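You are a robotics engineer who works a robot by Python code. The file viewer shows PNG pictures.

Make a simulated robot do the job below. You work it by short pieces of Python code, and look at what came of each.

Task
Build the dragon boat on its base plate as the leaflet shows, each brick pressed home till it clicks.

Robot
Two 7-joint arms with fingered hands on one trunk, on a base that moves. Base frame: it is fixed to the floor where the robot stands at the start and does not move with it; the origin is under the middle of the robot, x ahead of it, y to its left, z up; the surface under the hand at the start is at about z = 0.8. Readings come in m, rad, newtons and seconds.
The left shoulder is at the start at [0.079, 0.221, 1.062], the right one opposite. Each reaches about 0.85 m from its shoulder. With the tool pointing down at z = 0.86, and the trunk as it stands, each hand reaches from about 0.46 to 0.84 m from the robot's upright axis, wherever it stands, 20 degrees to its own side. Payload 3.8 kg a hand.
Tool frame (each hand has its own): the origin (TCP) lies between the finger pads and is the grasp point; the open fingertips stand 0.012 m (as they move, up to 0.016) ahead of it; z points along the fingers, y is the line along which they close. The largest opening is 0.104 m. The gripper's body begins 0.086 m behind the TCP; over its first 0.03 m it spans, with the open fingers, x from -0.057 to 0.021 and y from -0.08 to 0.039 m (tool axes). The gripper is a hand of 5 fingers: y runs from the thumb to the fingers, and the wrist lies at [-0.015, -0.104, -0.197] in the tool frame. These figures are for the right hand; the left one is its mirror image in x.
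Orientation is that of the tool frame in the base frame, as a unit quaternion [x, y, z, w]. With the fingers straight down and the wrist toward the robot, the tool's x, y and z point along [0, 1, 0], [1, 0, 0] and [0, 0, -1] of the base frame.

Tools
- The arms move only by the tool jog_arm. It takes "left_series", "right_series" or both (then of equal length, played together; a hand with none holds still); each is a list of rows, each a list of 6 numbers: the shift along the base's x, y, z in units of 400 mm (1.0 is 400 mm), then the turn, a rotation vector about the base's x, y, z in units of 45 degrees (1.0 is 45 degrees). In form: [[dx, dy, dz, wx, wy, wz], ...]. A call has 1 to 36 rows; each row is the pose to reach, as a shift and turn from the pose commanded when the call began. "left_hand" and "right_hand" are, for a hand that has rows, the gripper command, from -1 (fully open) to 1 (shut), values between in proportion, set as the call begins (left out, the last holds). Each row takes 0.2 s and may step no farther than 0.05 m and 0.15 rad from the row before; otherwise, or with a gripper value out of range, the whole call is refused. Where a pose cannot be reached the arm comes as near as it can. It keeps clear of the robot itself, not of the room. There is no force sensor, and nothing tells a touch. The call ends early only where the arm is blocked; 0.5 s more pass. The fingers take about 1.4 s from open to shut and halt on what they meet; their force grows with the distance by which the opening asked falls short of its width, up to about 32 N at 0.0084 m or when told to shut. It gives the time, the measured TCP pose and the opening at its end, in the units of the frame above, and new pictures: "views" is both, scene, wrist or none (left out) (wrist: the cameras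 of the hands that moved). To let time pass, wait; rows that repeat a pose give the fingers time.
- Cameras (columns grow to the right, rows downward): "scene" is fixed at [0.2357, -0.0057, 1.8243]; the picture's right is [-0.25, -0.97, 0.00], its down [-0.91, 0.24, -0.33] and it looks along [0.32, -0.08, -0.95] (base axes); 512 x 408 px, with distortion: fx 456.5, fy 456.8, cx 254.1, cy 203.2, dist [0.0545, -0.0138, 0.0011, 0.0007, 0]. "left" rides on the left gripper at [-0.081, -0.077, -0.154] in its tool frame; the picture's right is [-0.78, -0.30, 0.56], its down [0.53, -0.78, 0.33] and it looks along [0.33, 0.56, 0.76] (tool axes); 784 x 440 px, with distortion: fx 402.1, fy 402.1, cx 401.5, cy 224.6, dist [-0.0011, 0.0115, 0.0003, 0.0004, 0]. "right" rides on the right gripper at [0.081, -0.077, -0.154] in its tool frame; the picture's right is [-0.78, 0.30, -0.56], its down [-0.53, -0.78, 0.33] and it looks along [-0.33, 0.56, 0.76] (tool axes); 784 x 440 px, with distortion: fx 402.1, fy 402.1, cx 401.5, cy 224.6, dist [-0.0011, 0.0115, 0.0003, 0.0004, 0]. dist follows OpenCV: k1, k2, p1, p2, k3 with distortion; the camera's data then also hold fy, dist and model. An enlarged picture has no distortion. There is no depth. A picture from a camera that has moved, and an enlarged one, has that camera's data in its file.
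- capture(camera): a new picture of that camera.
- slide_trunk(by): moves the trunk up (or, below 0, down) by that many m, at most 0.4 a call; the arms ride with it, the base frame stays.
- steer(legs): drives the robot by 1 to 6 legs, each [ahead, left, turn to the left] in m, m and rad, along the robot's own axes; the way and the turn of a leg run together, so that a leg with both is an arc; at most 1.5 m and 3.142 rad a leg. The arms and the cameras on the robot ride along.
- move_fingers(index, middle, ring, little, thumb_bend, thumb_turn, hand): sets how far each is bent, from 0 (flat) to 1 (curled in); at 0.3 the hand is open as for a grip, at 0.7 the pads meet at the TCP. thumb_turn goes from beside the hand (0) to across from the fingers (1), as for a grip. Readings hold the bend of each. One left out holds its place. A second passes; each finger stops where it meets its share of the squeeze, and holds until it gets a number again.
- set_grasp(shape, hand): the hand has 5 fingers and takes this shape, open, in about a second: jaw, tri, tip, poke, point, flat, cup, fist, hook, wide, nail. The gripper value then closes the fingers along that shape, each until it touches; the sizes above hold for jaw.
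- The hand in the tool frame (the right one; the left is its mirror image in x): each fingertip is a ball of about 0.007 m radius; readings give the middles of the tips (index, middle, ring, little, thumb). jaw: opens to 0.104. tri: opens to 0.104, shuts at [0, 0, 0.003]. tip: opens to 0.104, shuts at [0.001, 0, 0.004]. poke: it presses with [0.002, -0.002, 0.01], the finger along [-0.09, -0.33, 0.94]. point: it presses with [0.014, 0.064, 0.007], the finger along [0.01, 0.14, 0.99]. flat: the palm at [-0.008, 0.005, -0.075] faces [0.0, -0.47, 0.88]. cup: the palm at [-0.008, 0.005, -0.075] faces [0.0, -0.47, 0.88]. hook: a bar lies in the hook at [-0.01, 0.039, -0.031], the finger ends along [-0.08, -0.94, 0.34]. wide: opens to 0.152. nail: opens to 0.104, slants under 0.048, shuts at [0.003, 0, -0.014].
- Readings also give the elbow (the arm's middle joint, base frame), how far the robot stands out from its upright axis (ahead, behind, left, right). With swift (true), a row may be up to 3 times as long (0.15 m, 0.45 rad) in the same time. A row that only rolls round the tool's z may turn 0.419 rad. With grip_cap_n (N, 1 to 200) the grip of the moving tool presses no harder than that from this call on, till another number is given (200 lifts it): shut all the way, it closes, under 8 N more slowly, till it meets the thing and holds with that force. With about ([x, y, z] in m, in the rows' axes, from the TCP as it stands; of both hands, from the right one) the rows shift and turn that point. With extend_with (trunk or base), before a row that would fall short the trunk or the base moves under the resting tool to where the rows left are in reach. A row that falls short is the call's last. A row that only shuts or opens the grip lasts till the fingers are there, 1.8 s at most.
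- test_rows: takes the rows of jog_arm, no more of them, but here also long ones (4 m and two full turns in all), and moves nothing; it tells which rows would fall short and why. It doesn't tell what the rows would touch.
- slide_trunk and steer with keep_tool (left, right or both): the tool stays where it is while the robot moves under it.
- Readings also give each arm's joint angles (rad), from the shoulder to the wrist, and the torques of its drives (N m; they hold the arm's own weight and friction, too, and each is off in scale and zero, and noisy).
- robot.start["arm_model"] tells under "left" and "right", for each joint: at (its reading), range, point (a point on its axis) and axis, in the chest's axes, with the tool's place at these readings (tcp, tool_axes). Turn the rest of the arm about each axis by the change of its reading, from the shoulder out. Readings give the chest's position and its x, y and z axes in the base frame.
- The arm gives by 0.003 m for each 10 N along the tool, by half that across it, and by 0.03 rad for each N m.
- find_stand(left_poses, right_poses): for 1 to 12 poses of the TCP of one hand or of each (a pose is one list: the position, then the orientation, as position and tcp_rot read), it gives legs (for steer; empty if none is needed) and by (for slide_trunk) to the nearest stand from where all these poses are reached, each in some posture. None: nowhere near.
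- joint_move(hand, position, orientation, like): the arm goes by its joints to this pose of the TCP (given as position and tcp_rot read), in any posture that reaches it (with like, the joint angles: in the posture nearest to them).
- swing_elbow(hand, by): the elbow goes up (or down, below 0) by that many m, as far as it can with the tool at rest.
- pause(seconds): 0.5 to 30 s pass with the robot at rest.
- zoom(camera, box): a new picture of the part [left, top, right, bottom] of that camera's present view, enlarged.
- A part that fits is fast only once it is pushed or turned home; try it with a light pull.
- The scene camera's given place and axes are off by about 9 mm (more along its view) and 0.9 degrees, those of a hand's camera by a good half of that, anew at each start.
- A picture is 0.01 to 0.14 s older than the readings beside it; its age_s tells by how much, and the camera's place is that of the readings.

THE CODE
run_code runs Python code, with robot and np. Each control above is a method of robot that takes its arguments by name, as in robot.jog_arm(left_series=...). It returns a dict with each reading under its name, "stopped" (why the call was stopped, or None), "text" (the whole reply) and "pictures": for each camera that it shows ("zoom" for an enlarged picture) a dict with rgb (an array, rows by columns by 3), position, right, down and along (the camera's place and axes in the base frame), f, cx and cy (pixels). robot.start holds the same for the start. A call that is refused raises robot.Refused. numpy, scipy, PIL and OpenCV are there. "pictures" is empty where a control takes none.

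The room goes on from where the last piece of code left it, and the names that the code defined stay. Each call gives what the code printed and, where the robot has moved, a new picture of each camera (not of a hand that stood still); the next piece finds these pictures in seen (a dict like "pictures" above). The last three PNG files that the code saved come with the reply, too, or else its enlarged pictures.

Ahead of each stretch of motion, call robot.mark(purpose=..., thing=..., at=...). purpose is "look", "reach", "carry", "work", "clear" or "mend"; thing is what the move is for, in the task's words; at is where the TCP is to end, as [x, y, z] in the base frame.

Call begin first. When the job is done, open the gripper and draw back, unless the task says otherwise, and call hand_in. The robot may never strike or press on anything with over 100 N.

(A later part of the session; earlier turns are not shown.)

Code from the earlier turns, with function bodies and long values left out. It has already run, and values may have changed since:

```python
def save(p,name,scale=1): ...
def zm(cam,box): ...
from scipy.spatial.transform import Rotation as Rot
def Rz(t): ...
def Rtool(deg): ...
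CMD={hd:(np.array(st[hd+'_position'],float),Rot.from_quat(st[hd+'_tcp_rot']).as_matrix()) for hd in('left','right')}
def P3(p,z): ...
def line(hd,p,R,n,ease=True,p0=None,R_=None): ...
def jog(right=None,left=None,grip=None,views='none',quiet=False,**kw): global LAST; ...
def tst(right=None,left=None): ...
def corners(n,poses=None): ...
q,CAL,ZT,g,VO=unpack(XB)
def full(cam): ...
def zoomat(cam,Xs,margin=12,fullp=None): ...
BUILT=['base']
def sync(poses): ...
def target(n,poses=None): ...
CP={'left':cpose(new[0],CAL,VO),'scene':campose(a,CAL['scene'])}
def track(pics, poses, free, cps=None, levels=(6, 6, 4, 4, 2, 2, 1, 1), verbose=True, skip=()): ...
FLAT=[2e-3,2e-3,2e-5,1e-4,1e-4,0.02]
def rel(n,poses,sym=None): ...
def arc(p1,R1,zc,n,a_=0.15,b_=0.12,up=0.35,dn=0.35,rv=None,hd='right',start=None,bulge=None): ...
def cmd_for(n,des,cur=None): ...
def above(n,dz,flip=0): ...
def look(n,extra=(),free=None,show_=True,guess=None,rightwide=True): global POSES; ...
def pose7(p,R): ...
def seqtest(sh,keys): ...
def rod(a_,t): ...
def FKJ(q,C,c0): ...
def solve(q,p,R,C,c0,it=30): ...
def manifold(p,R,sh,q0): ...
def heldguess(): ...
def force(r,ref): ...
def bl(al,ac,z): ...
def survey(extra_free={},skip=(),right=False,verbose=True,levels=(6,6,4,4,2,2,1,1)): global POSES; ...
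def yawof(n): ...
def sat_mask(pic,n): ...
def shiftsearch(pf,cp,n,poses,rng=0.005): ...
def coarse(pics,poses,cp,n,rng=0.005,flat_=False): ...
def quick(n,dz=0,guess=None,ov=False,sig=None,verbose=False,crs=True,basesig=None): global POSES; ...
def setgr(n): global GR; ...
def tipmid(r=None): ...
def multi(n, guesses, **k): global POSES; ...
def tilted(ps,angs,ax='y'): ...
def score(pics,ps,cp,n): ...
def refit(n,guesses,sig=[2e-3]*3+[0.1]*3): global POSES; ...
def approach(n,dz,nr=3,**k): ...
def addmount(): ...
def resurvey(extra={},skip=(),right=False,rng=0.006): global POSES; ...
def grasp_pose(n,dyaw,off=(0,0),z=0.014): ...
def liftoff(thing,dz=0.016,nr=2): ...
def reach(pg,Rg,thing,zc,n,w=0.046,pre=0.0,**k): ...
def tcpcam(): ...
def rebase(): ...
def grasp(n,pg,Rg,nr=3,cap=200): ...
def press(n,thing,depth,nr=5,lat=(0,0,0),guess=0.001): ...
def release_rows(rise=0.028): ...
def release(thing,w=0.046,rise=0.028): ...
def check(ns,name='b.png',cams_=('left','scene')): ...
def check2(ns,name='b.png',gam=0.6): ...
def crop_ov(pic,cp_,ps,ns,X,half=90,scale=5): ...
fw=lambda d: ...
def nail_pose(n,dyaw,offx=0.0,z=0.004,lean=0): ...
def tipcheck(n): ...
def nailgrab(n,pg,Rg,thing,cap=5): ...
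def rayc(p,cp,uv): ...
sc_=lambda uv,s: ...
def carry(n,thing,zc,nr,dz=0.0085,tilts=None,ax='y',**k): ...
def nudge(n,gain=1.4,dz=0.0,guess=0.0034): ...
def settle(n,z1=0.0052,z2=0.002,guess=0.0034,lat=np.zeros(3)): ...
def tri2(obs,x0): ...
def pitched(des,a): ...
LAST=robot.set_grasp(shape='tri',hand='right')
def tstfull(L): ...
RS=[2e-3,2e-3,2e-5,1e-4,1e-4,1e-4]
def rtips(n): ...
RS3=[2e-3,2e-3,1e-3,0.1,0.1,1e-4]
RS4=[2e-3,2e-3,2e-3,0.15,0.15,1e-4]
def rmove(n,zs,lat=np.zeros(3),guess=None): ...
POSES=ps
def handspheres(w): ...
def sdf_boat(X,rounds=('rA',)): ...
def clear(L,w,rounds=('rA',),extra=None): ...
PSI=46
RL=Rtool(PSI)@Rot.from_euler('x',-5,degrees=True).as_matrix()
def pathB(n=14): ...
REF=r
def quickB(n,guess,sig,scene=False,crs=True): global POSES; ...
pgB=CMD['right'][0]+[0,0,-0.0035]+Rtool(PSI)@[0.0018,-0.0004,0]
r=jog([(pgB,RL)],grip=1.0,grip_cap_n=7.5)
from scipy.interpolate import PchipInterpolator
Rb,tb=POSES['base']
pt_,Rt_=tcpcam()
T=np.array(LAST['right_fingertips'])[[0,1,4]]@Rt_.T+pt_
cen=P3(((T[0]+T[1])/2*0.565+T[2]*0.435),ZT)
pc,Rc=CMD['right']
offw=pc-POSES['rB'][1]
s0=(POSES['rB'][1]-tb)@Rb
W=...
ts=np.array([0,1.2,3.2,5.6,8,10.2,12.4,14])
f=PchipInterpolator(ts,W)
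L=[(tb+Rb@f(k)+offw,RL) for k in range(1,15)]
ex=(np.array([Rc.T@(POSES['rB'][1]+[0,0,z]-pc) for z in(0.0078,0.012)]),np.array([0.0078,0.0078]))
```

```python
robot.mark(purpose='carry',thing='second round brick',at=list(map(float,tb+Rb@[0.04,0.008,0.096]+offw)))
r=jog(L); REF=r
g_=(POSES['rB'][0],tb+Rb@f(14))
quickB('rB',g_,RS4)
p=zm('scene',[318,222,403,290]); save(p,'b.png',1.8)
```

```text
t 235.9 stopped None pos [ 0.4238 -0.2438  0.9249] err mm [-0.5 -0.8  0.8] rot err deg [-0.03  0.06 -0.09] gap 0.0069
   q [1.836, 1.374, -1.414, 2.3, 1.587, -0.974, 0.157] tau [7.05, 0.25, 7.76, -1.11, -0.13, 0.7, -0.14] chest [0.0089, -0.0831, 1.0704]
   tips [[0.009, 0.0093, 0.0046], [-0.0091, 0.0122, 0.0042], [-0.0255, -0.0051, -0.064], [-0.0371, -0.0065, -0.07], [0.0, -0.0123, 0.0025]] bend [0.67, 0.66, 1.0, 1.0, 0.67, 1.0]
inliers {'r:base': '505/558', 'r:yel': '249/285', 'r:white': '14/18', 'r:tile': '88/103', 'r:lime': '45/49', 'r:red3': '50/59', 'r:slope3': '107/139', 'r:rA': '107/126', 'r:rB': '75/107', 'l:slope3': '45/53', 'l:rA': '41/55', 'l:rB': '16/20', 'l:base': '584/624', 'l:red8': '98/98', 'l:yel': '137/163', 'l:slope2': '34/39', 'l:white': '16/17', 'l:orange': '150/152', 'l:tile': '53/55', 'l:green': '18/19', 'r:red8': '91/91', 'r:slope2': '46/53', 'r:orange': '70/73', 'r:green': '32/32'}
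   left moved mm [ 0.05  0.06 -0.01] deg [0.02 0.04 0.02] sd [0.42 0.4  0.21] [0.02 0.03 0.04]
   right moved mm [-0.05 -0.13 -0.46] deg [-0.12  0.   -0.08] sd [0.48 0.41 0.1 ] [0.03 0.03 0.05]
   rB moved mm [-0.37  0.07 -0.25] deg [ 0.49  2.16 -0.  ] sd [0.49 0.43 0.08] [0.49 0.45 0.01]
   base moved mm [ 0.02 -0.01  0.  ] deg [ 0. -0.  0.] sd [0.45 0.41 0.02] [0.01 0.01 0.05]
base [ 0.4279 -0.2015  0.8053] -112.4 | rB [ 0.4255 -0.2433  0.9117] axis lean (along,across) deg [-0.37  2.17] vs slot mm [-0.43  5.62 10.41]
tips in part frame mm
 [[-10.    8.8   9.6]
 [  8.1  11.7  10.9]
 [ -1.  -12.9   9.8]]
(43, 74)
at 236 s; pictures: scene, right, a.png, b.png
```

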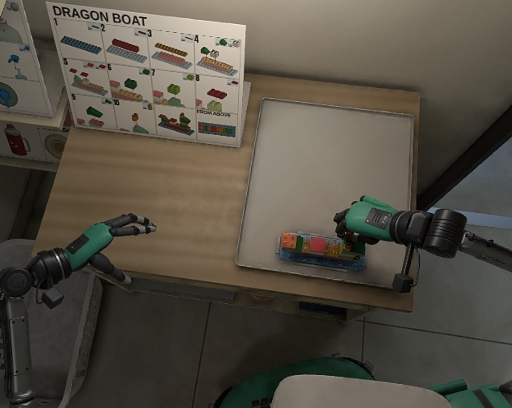

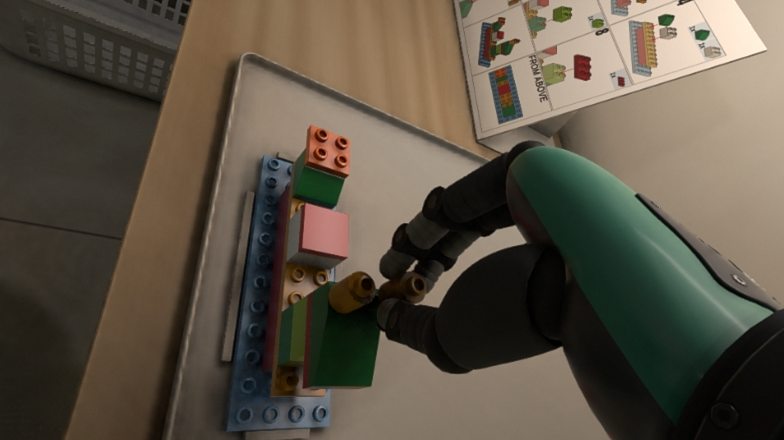

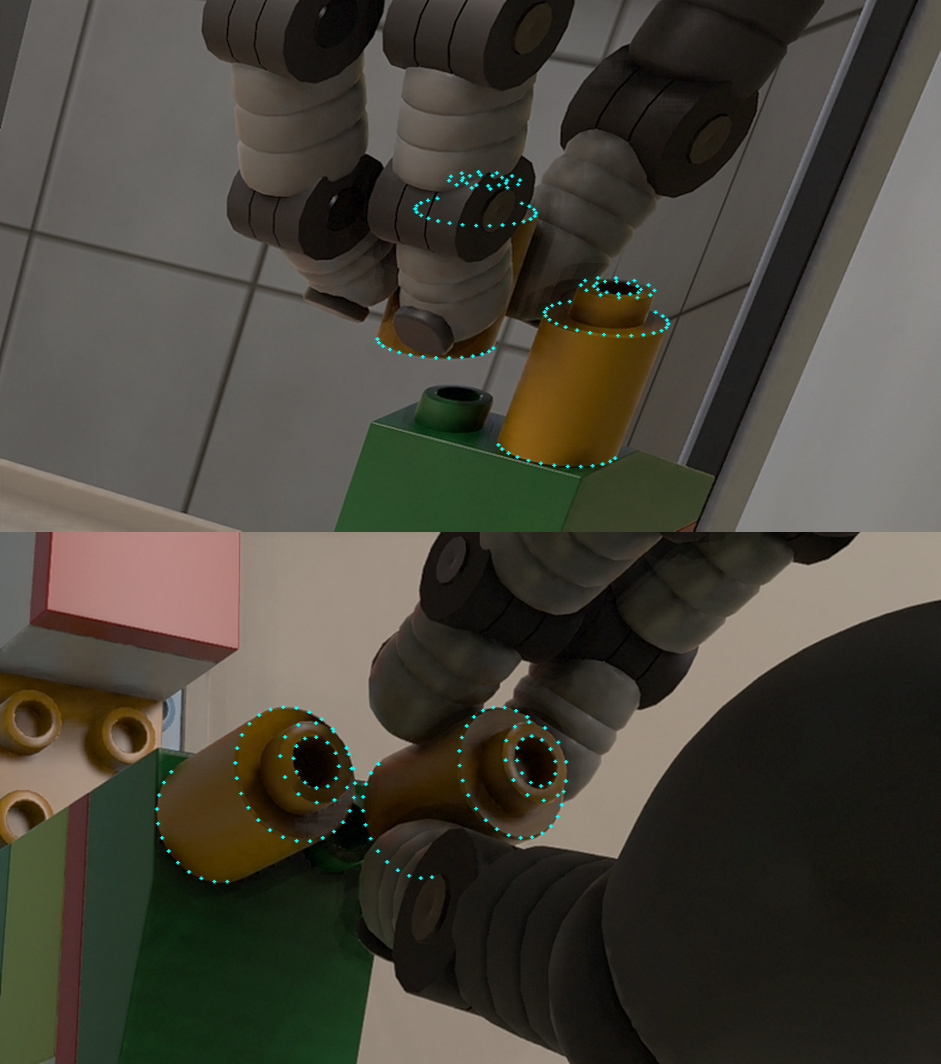

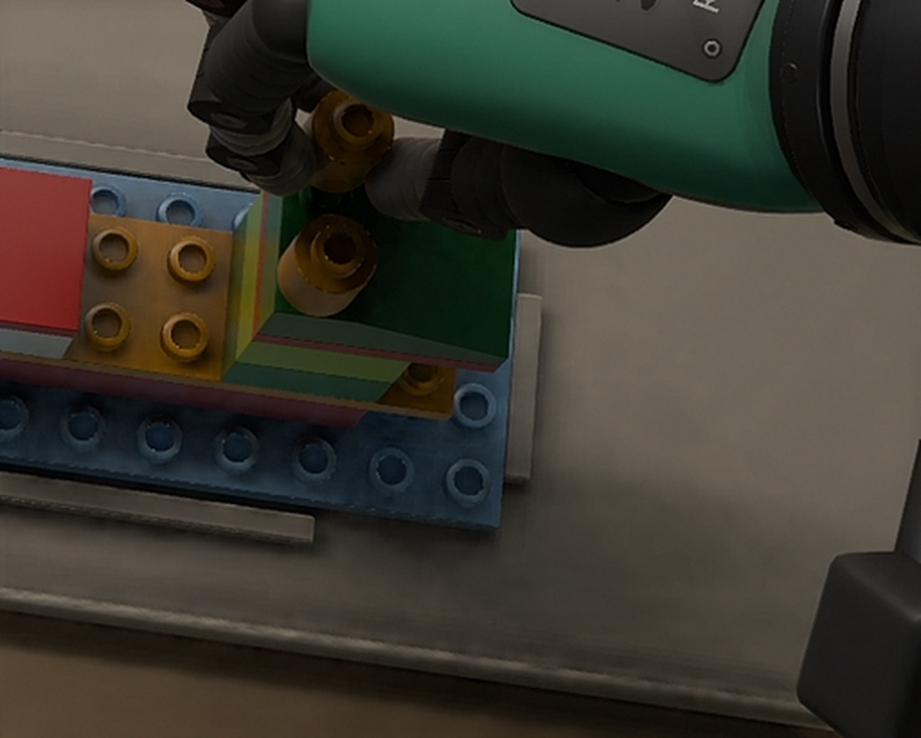

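```python
def rmoveB(n,pts,frac=1.0,guess=None):
    Rb=POSES['base'][0]; R,t=POSES[n]; tt=target(n)[1]; D=Rot.from_rotvec(frac*Rot.align_vectors([[0,0,1]],[R[:,2]])[0].as_rotvec()).as_matrix(); Rn=D@R
    L=[cmd_for(n,(Rn,tt+Rb@np.array(q)*1e-3)) for q in pts]
    r=jog(L); force(r,REF); quickB(n,(Rn,tt+Rb@np.array(guess or pts[-1])*1e-3),RS4); return r
r=rmoveB('rB',[(-0.2,3.6,7.6),(0,1.4,5.6)],frac=0.7); REF=r
```

```text
t 236.7 stopped None pos [ 0.4202 -0.2422  0.9199] err mm [ 0.3 -0.5  0.6] rot err deg [-0.12 -0.12  0.05] gap 0.0078
   q [1.824, 1.395, -1.419, 2.342, 1.534, -0.949, 0.18] tau [6.64, 0.58, 7.51, -1.15, -0.25, 0.65, -0.06] chest [0.009, -0.0831, 1.0704]
   tips [[0.009, 0.0093, 0.0046], [-0.0085, 0.0119, 0.0045], [-0.0255, -0.0051, -0.064], [-0.0371, -0.0065, -0.07], [0.0, -0.0123, 0.0025]] bend [0.68, 0.67, 1.0, 1.0, 0.67, 1.0]
force by hand N [ 0.5 -0.  -0.9]
inliers {'r:base': '509/554', 'r:yel': '271/303', 'r:white': '21/26', 'r:tile': '83/103', 'r:green': '42/45', 'r:lime': '50/57', 'r:red3': '62/65', 'r:slope3': '82/102', 'r:rA': '91/119', 'r:rB': '76/99', 'l:red3': '13/16', 'l:slope3': '35/45', 'l:rA': '44/59', 'l:rB': '15/21', 'l:base': '583/623', 'l:red8': '96/98', 'l:yel': '146/163', 'l:slope2': '33/39', 'l:white': '13/18', 'l:orange': '148/152', 'l:tile': '55/55', 'l:green': '16/22', 'r:red8': '90/91', 'r:slope2': '56/57', 'r:orange': '74/75'}
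   left moved mm [0.15 0.37 0.25] deg [0.01 0.   0.  ] sd [0.42 0.4  0.22] [0.02 0.03 0.04]
   right moved mm [-0.37 -0.73 -0.19] deg [-0.11 -0.06  0.03] sd [0.48 0.41 0.1 ] [0.03 0.03 0.05]
   rB moved mm [0.66 0.09 0.13] deg [ 0.15 -1.7   0.  ] sd [0.49 0.45 0.08] [0.64 0.46 0.01]
   base moved mm [-0.02  0.01 -0.  ] deg [-0.  0.  0.] sd [0.45 0.41 0.02] [0.01 0.01 0.05]
base [ 0.4283 -0.2012  0.8053] -112.39 | rB [ 0.4219 -0.242   0.907 ] axis lean (along,across) deg [ 0.67 -0.87] vs slot mm [0.17 1.69 5.7 ]
tips in part frame mm
 [[-10.    9.3   9.4]
 [  7.5  11.9  10. ]
 [ -0.9 -12.4   9.9]]
(38, 70)
at 237 s; pictures: scene, right, a.png
```

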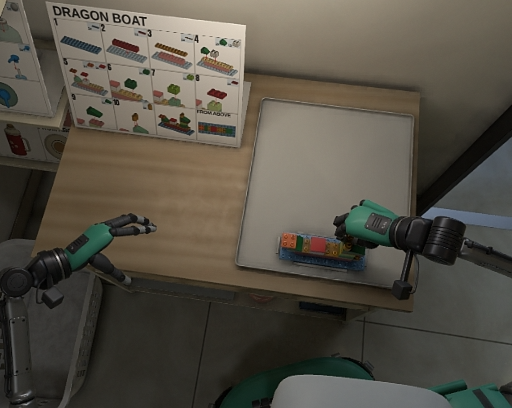

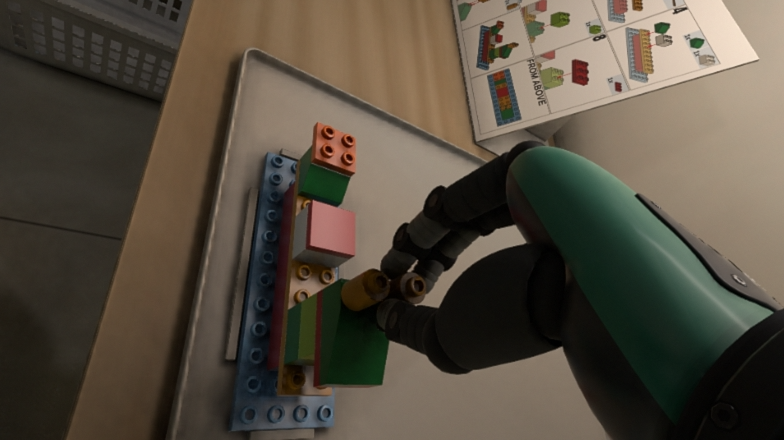

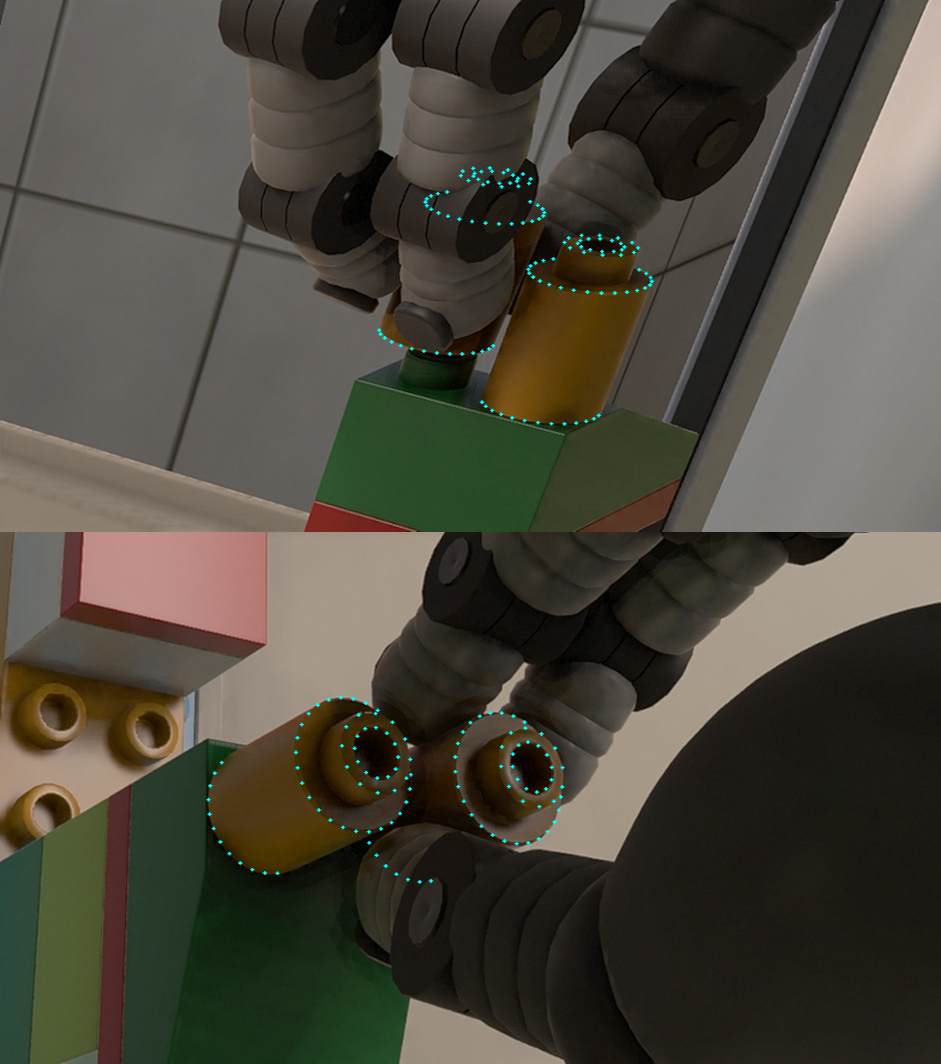

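```python
r=rmoveB('rB',[(0,0.2,4.9),(0,0.1,3.5),(0,0.1,1.9)],frac=0.4,guess=(0,0,3.3))
```

```text
t 237.8 stopped None pos [ 0.4167 -0.2414  0.9166] err mm [-1.9 -0.5  1.1] rot err deg [ 0.16 -0.11  0.12] gap 0.0079
   q [1.819, 1.396, -1.421, 2.344, 1.534, -0.946, 0.182] tau [6.25, -0.17, 6.61, -0.88, 0.07, 0.42, -0.09] chest [0.0088, -0.0831, 1.0705]
   tips [[0.009, 0.0093, 0.0046], [-0.0085, 0.0119, 0.0045], [-0.0255, -0.0051, -0.064], [-0.0371, -0.0065, -0.07], [0.0, -0.0123, 0.0025]] bend [0.68, 0.67, 1.0, 1.0, 0.67, 1.0]
force by hand N [-0.9  0.7 -1.8]
inliers {'r:base': '498/557', 'r:yel': '282/315', 'r:white': '53/54', 'r:tile': '91/106', 'r:green': '43/46', 'r:lime': '49/55', 'r:red3': '60/63', 'r:slope3': '75/96', 'r:rA': '89/119', 'r:rB': '76/100', 'l:red3': '17/25', 'l:slope3': '39/42', 'l:rA': '40/57', 'l:rB': '14/14', 'l:base': '575/622', 'l:red8': '96/98', 'l:yel': '141/163', 'l:slope2': '31/39', 'l:white': '9/16', 'l:orange': '150/152', 'l:tile': '55/55', 'l:green': '16/22', 'r:red8': '90/91', 'r:slope2': '50/53', 'r:orange': '80/85'}
   left moved mm [ 0.07 -0.22  0.08] deg [0.   0.01 0.  ] sd [0.42 0.4  0.21] [0.02 0.03 0.04]
   right moved mm [-0.11  0.38  0.23] deg [-0.05 -0.06  0.05] sd [0.48 0.41 0.1 ] [0.03 0.03 0.05]
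   rB moved mm [-0.27  0.51  0.03] deg [ 1.46  0.19 -0.  ] sd [0.49 0.46 0.08] [0.66 0.5  0.01]
   base moved mm [ 0.   -0.02 -0.  ] deg [ 0.  0. -0.] sd [0.45 0.41 0.02] [0.01 0.01 0.05]
base [ 0.4279 -0.2014  0.8053] -112.52 | rB [ 0.4195 -0.2413  0.9044] axis lean (along,across) deg [1.68 0.21] vs slot mm [ 0.13 -0.43  3.06]
tips in part frame mm
 [[ -9.9   9.3   8.7]
 [  7.6  11.9   9.5]
 [ -0.8 -12.4   9.5]]
(42, 64)
at 238 s; pictures: scene, a.png
```

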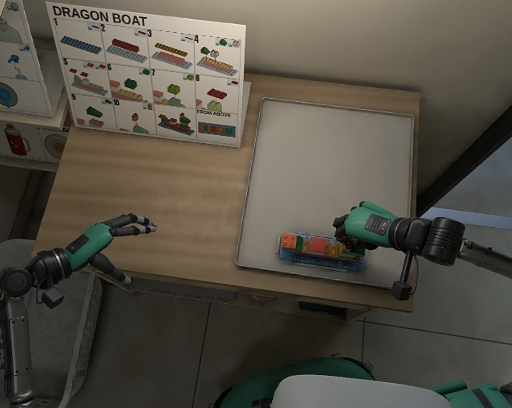

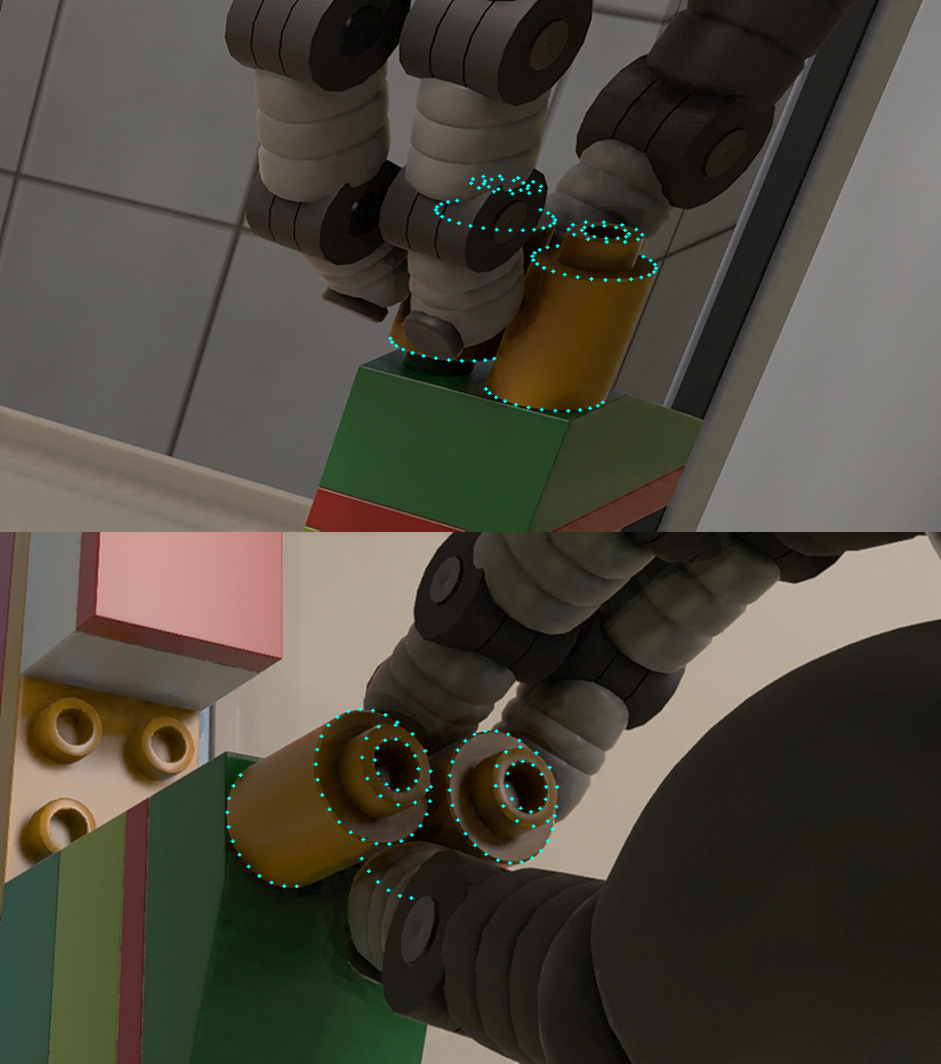

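```python
n='rB'; pc,Rc=CMD['right']; Rb=POSES['base'][0]; p1=pc+Rb@[-0.0002,0.0007,0]+[0,0,-0.0072]
robot.mark(purpose='work',thing='press the second round brick home',at=list(map(float,p1+[0,0,0.005])))
r=jog(line('right',p1,Rc,3,ease=False)); force(r,REF); quickB(n,(Rz(np.radians(PSI-90)),target(n)[1]+[0,0,0.0003]),RS4)
```

```text
t 238.8 stopped None pos [ 0.4184 -0.2415  0.9131] err mm [-0.9 -0.5  4.8] rot err deg [ 0.27 -0.16  0.08] gap 0.0086
   q [1.806, 1.396, -1.426, 2.344, 1.524, -0.934, 0.18] tau [4.81, -0.23, 5.22, -1.52, -0.54, 0.22, -0.11] chest [0.0088, -0.082, 1.0715]
   tips [[0.009, 0.0093, 0.0032], [-0.0093, 0.0114, 0.004], [-0.0244, -0.0043, -0.0655], [-0.0368, -0.0059, -0.0718], [0.0, -0.0123, 0.0025]] bend [0.68, 0.68, 1.0, 1.0, 0.67, 1.0]
force by hand N [ 2.9  1.4 -7.2]
inliers {'r:base': '497/552', 'r:red8': '94/96', 'r:yel': '287/318', 'r:white': '26/27', 'r:tile': '89/103', 'r:green': '44/46', 'r:lime': '50/56', 'r:red3': '56/60', 'r:slope3': '81/94', 'r:rA': '94/119', 'r:rB': '73/100', 'l:lime': '3/5', 'l:red3': '33/40', 'l:slope3': '40/54', 'l:rA': '36/58', 'l:rB': '11/12', 'l:base': '549/623', 'l:red8': '96/98', 'l:yel': '141/163', 'l:slope2': '35/39', 'l:white': '11/17', 'l:orange': '149/152', 'l:tile': '55/55', 'l:green': '16/21', 'r:slope2': '45/51', 'r:orange': '76/77'}
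   left moved mm [-0.14  0.08 -0.09] deg [-0.02 -0.   -0.02] sd [0.42 0.4  0.21] [0.02 0.03 0.04]
   right moved mm [ 0.23 -0.21  0.6 ] deg [-0.12 -0.08  0.  ] sd [0.48 0.41 0.1 ] [0.03 0.03 0.05]
   rB moved mm [0.27 0.47 0.05] deg [ 0.2  1.2 -0. ] sd [0.49 0.46 0.09] [0.69 0.48 0.01]
   base moved mm [-0.01 -0.07 -0.  ] deg [ 0.    0.   -0.01] sd [0.45 0.41 0.02] [0.01 0.01 0.05]
base [ 0.4279 -0.2014  0.8053] -112.54 | rB [ 0.4196 -0.2415  0.9014] axis lean (along,across) deg [-0.28  1.17] vs slot mm [ 0.21 -0.31  0.08]
tips in part frame mm
 [[-10.1   8.8   9.3]
 [  8.3  11.    9.5]
 [ -1.  -12.7   8. ]]
(41, 62)
at 239 s; pictures: scene, right, a.png
```

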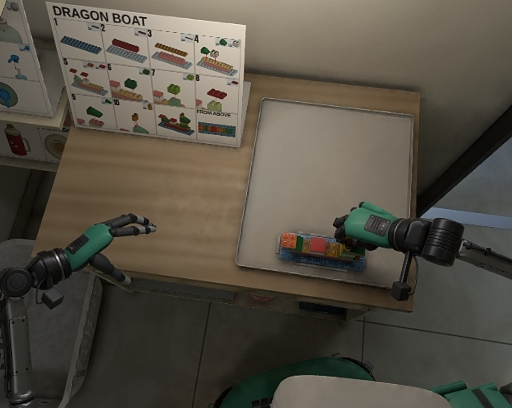

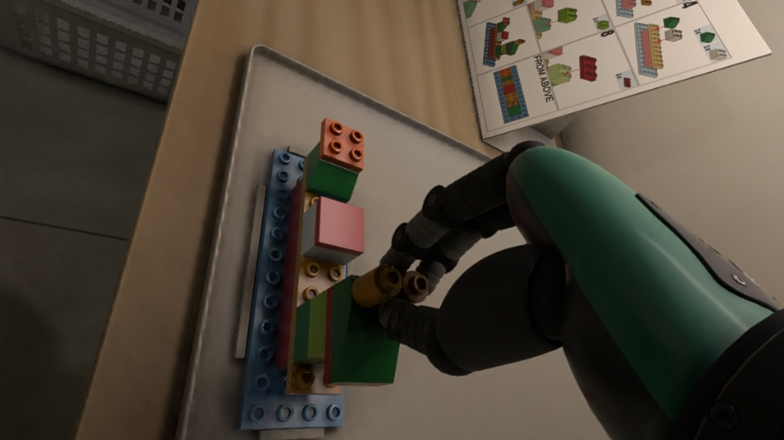

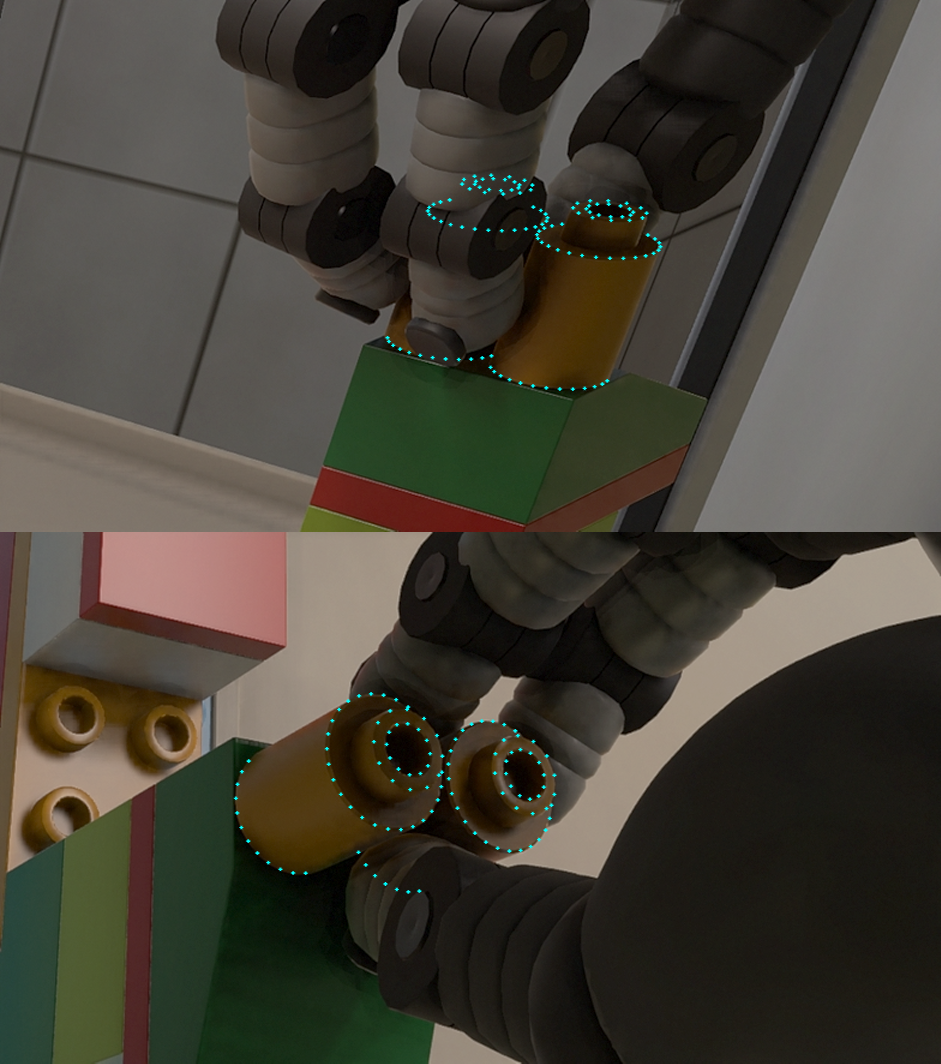

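```python
r=release('second round brick',0.028,0.042)
BUILT.append('rB'); sync(POSES)
fl=full('left'); fr_=full('right'); C_=np.r_[corners('rA'),corners('rB'),corners('slope3')]
pics=[zoomat('right',C_,margin=10,fullp=fr_),zoomat('left',C_,margin=8,fullp=fl),zoomat('left',corners('base'),margin=5,fullp=fl),zoomat('right',np.r_[corners('base'),corners('slope3')],margin=5,fullp=fr_)]
ps,cp=track(pics,POSES,{'base':FLAT},verbose=False,levels=(6,6,4,4,2,1)); POSES=ps; CP.update(cp)
fr={n:[5e-4,5e-4,2e-3,0.05,0.05,1e-4 if n in('rA','rB') else 0.01] for n in('rA','rB','slope3','red3')}; fr['base']=FLAT
ps,cp=track(pics,ps,fr,cps=cp,verbose=False,levels=(2,2,1,1))
for n in('rA','rB','slope3','red3'): rel(n,ps)
im=np.concatenate([pics[1]['rgb'],pics[0]['rgb']],0); save((255*(im/255.)**0.65).astype(np.uint8),'b.png',1.4)
```

```text
rA vs slot (along,across,up) mm [-0.01 -0.31 -0.02] roll,pitch,yaw deg [-0.97 -0.45  0.  ]
rB vs slot (along,across,up) mm [ 0.05 -0.16 -0.15] roll,pitch,yaw deg [-0.33 -0.97  0.  ]
slope3 vs slot (along,across,up) mm [-0.05 -0.03 -0.02] roll,pitch,yaw deg [0.44 0.11 0.2 ]
red3 vs slot (along,across,up) mm [-0.03 -0.11  0.12] roll,pitch,yaw deg [-0.33  0.01  0.47]
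at 240 s; pictures: scene, right, b.png
```

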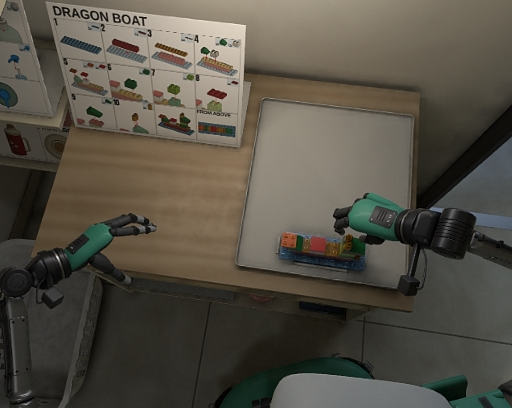

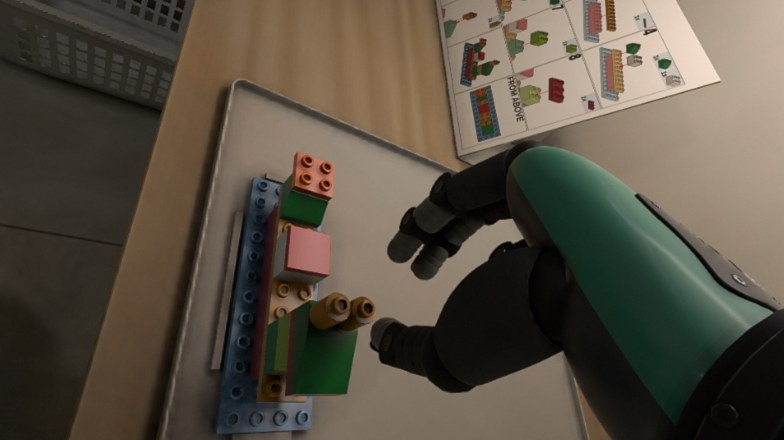

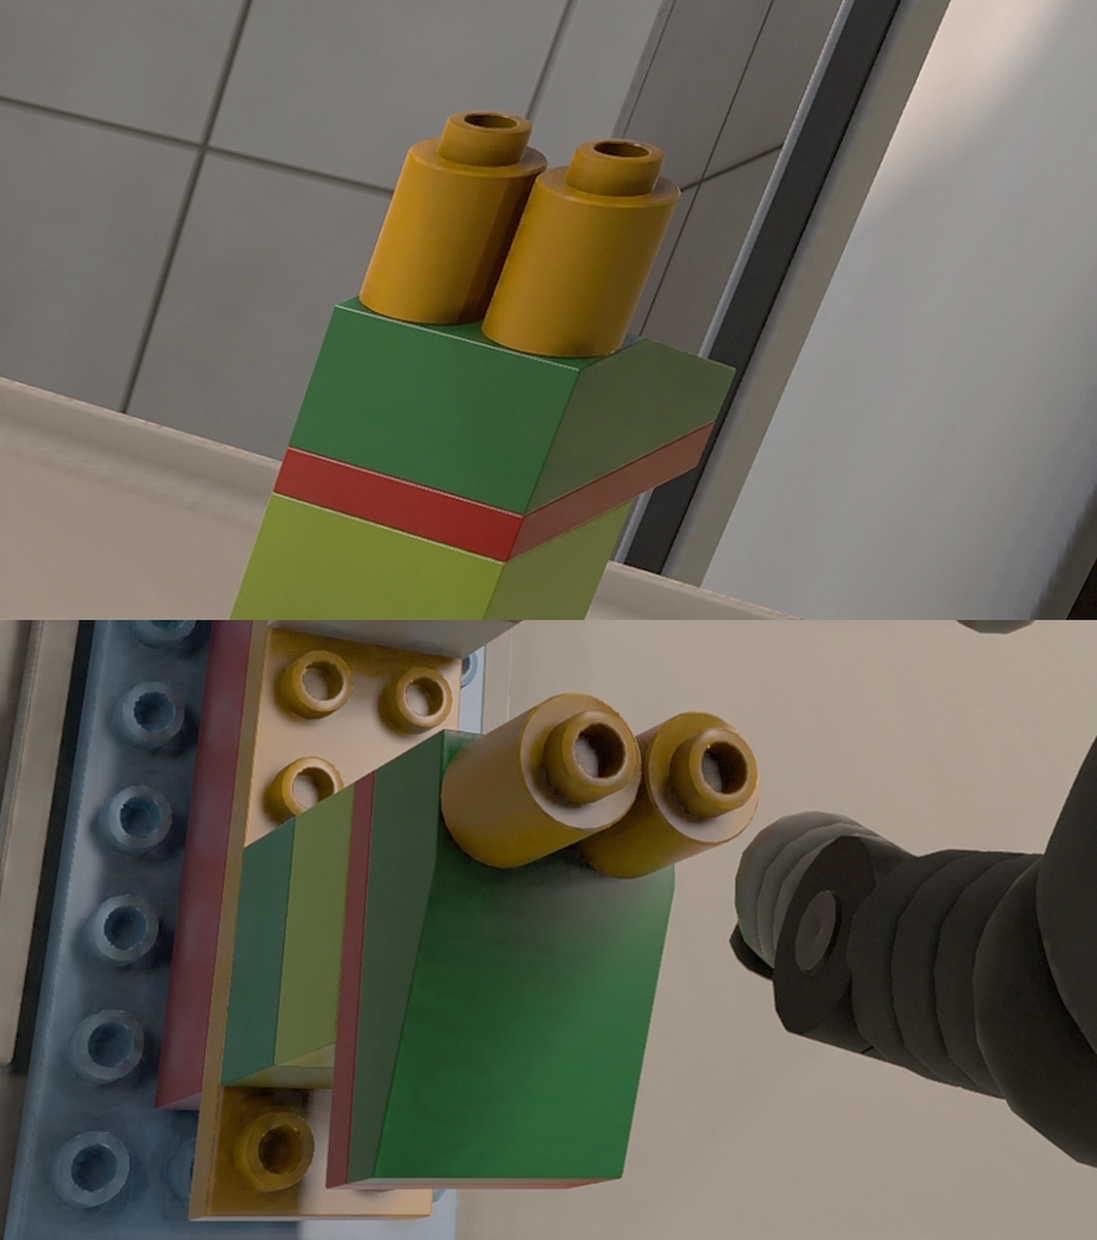

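```python
pe=np.array([0.47,-0.32,1.01]); pc,Rc=CMD['right']
L=line('right',pe,Rc,6); L=[(P3(p,pc[2]+(pe[2]-pc[2])*np.sin((k+1)/6*np.pi/2)),R) for k,(p,R) in enumerate(L)]
assert tst(L); robot.mark(purpose='clear',thing='dragon boat',at=list(map(float,pe)))
r=jog(L,grip=-1.0)
fl=full('left'); fr_=full('right'); ALL=np.concatenate([corners(m) for m in BUILT])
pics=[zoomat('left',corners('base'),margin=5,fullp=fl),zoomat('right',ALL,margin=5,fullp=fr_)]
for grp in(['orange','slope2'],['white','tile'],['green','lime','red3'],['slope3','rA','rB']):
    pics.append(zoomat('left',np.concatenate([corners(m) for m in grp]),margin=6,fullp=fl)); pics.append(zoomat('right',np.concatenate([corners(m) for m in grp]),margin=6,fullp=fr_))
ps,cp=track(pics,POSES,{'base':FLAT},verbose=False,levels=(6,6,4,4,2,1)); POSES=ps; CP.update(cp)
fr={n:[5e-4,5e-4,2e-3,0.05,0.05,1e-4 if n in('rA','rB') else 0.01] for n in BUILT[1:]}; fr['base']=FLAT
ps,cp=track(pics,ps,fr,cps=cp,verbose=False,levels=(2,2,1,1))
for n in BUILT[1:]: rel(n,ps)
print(POSES['base'][1],yawof('base'))
g=lambda p: (255*(p['rgb']/255.)**0.7).astype(np.uint8)
save(np.concatenate([g(zoomat('left',ALL,margin=5,fullp=fl)),g(pics[1])],0),'a.png',1.4)
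save(g(zm('scene',[268,205,378,293])),'b.png',2)
save(g(zm('scene',[150,92,250,150])),'c.png',2)
```

```text
every row is in reach
t 242.0 stopped None pos [ 0.4704 -0.3215  1.0098] err mm [ 0.4 -1.5 -0.2] rot err deg [0.25 0.1  0.12] gap 0.0968
   q [1.998, 1.368, -1.349, 1.993, 1.864, -1.176, -0.15] tau [7.56, -1.28, 8.31, -1.77, -0.03, 0.6, -0.09] chest [0.0106, -0.0836, 1.0678]
   tips [[0.0082, 0.0581, 0.003], [-0.0078, 0.0594, 0.0029], [-0.025, -0.0064, -0.056], [-0.0354, -0.0076, -0.0622], [-0.0004, -0.0594, 0.0006]] bend [0.3, 0.3, 0.95, 0.96, 0.35, 0.97]
red8 vs slot (along,across,up) mm [ 0.23 -0.14 -0.1 ] roll,pitch,yaw deg [-0.81  0.02  0.08]
yel vs slot (along,across,up) mm [-0.   -0.04 -0.08] roll,pitch,yaw deg [-0.75  0.1   0.06]
slope2 vs slot (along,across,up) mm [ 0.02 -0.08  0.01] roll,pitch,yaw deg [-0.37  0.17  0.39]
white vs slot (along,across,up) mm [ 0.48  0.17 -0.23] roll,pitch,yaw deg [-0.17  0.64 -0.32]
orange vs slot (along,across,up) mm [ 0.26  0.08 -0.12] roll,pitch,yaw deg [-0.1  -0.15 -0.17]
tile vs slot (along,across,up) mm [ 0.16  0.06 -0.03] roll,pitch,yaw deg [-0.21 -0.36  0.08]
green vs slot (along,across,up) mm [0.19 0.04 0.04] roll,pitch,yaw deg [-0.26 -0.64  0.43]
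lime vs slot (along,across,up) mm [0.3  0.18 0.1 ] roll,pitch,yaw deg [-0.11 -0.06  0.17]
red3 vs slot (along,across,up) mm [0.23 0.07 0.13] roll,pitch,yaw deg [-0.18 -0.14  0.12]
slope3 vs slot (along,across,up) mm [ 0.12  0.19 -0.16] roll,pitch,yaw deg [-0.02  0.47  0.35]
rA vs slot (along,across,up) mm [ 0.28  0.15 -0.08] roll,pitch,yaw deg [-0.27  0.7   0.06]
rB vs slot (along,across,up) mm [ 0.07  0.15 -0.32] roll,pitch,yaw deg [0.14 0.4  0.06]
[ 0.4291 -0.2015  0.8053] -112.4706901109279
at 246 s; pictures: scene, right, a.png, b.png, c.png
```

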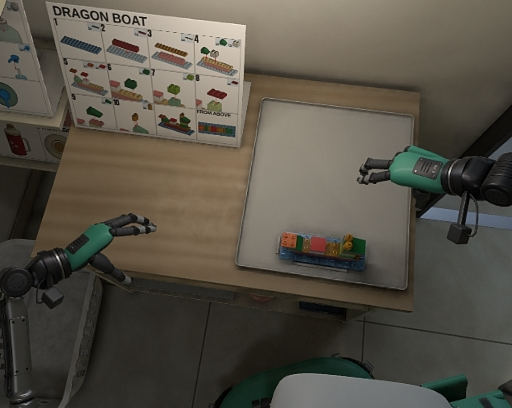

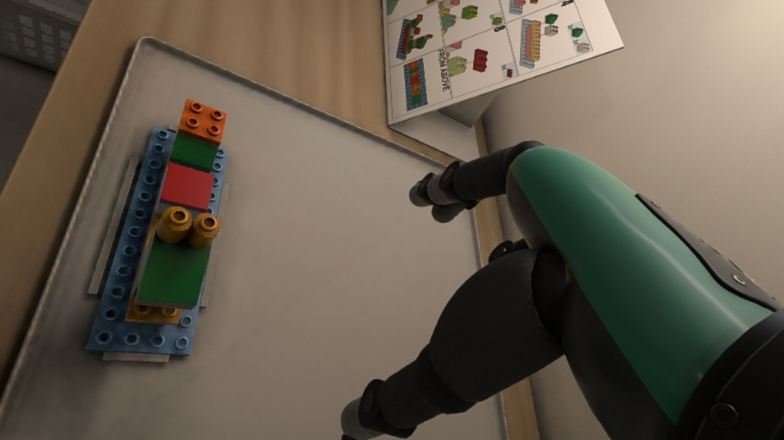

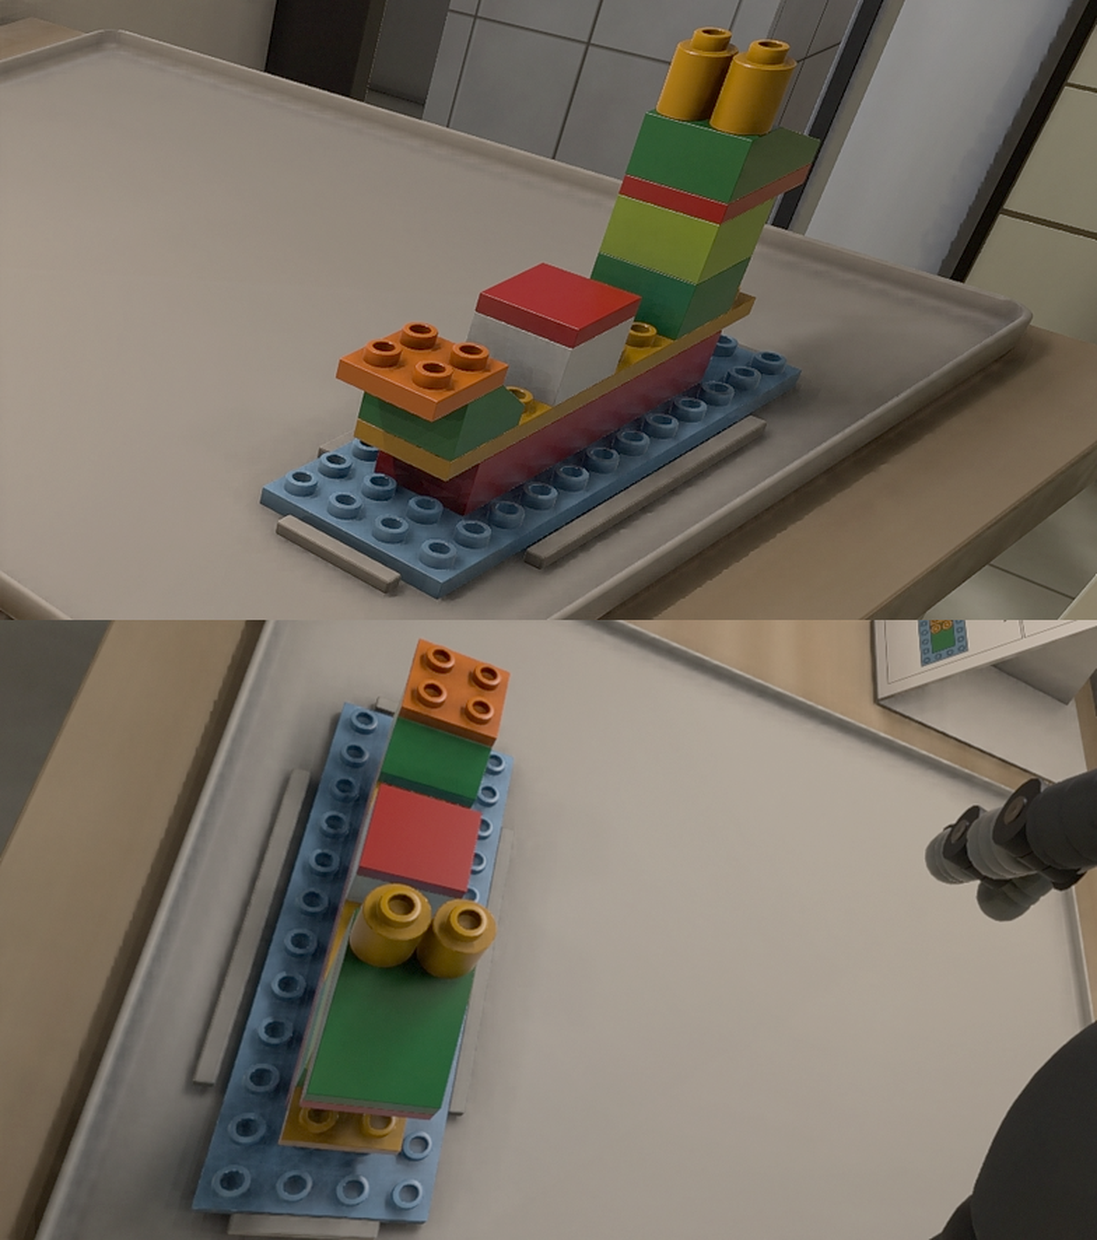

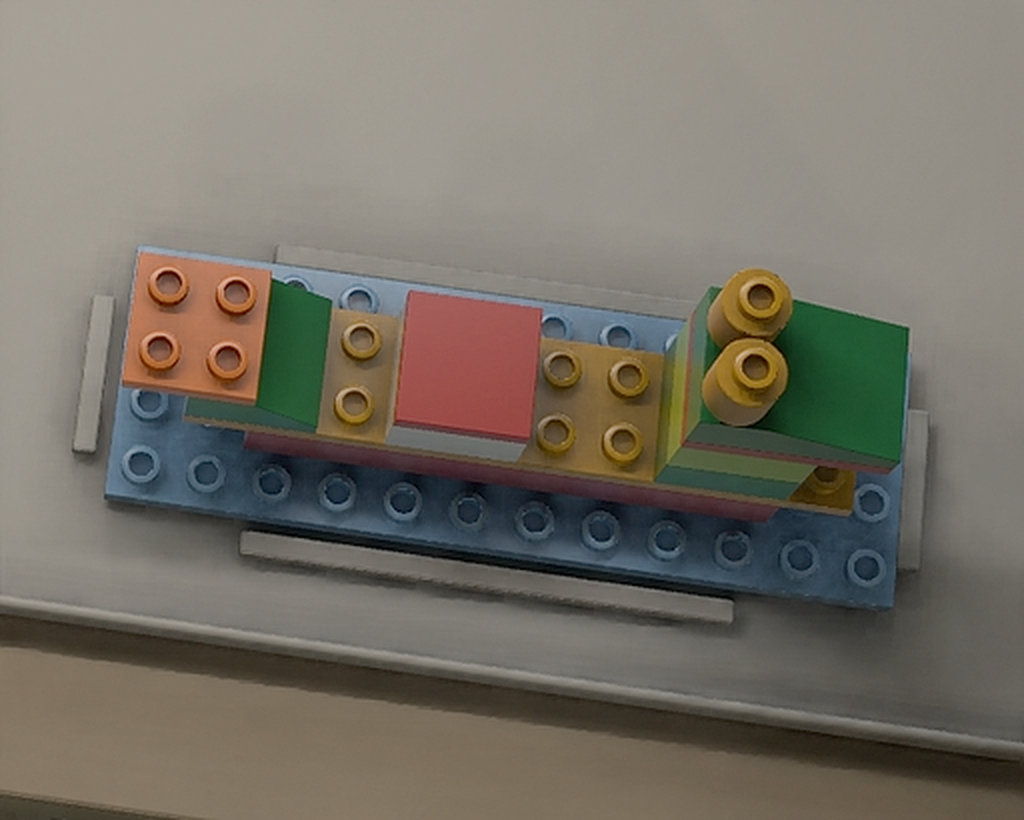

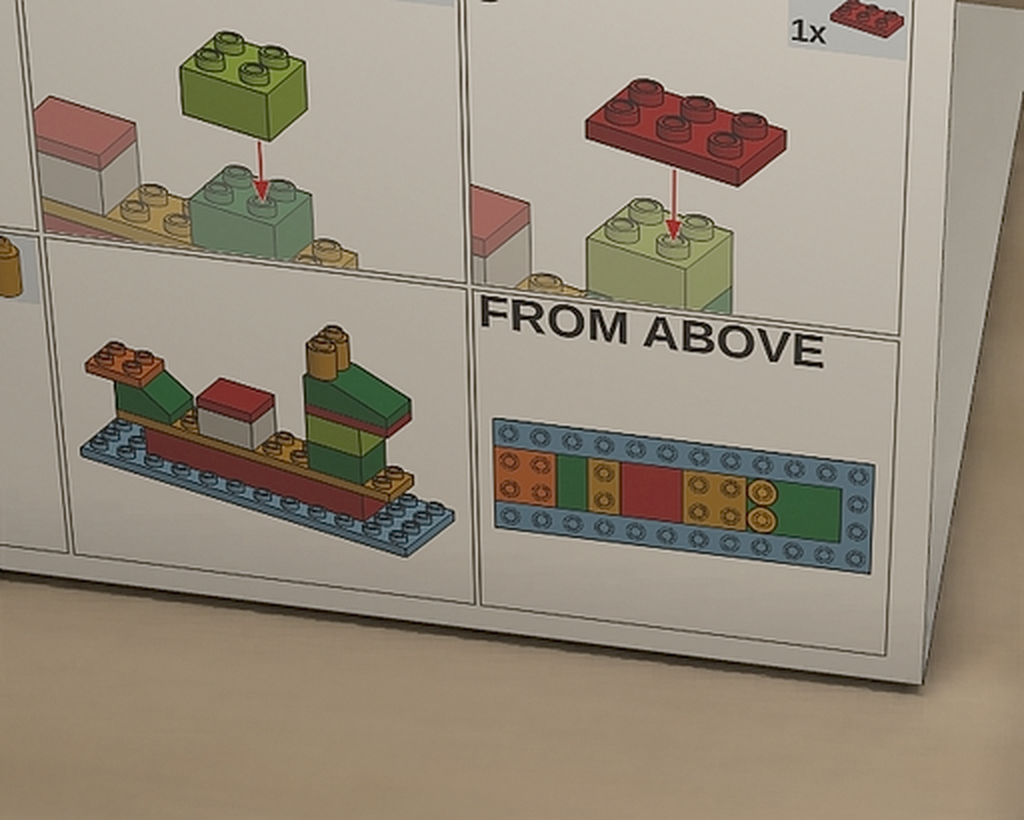

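Request:
hand_in()

```text
Handed in.
```

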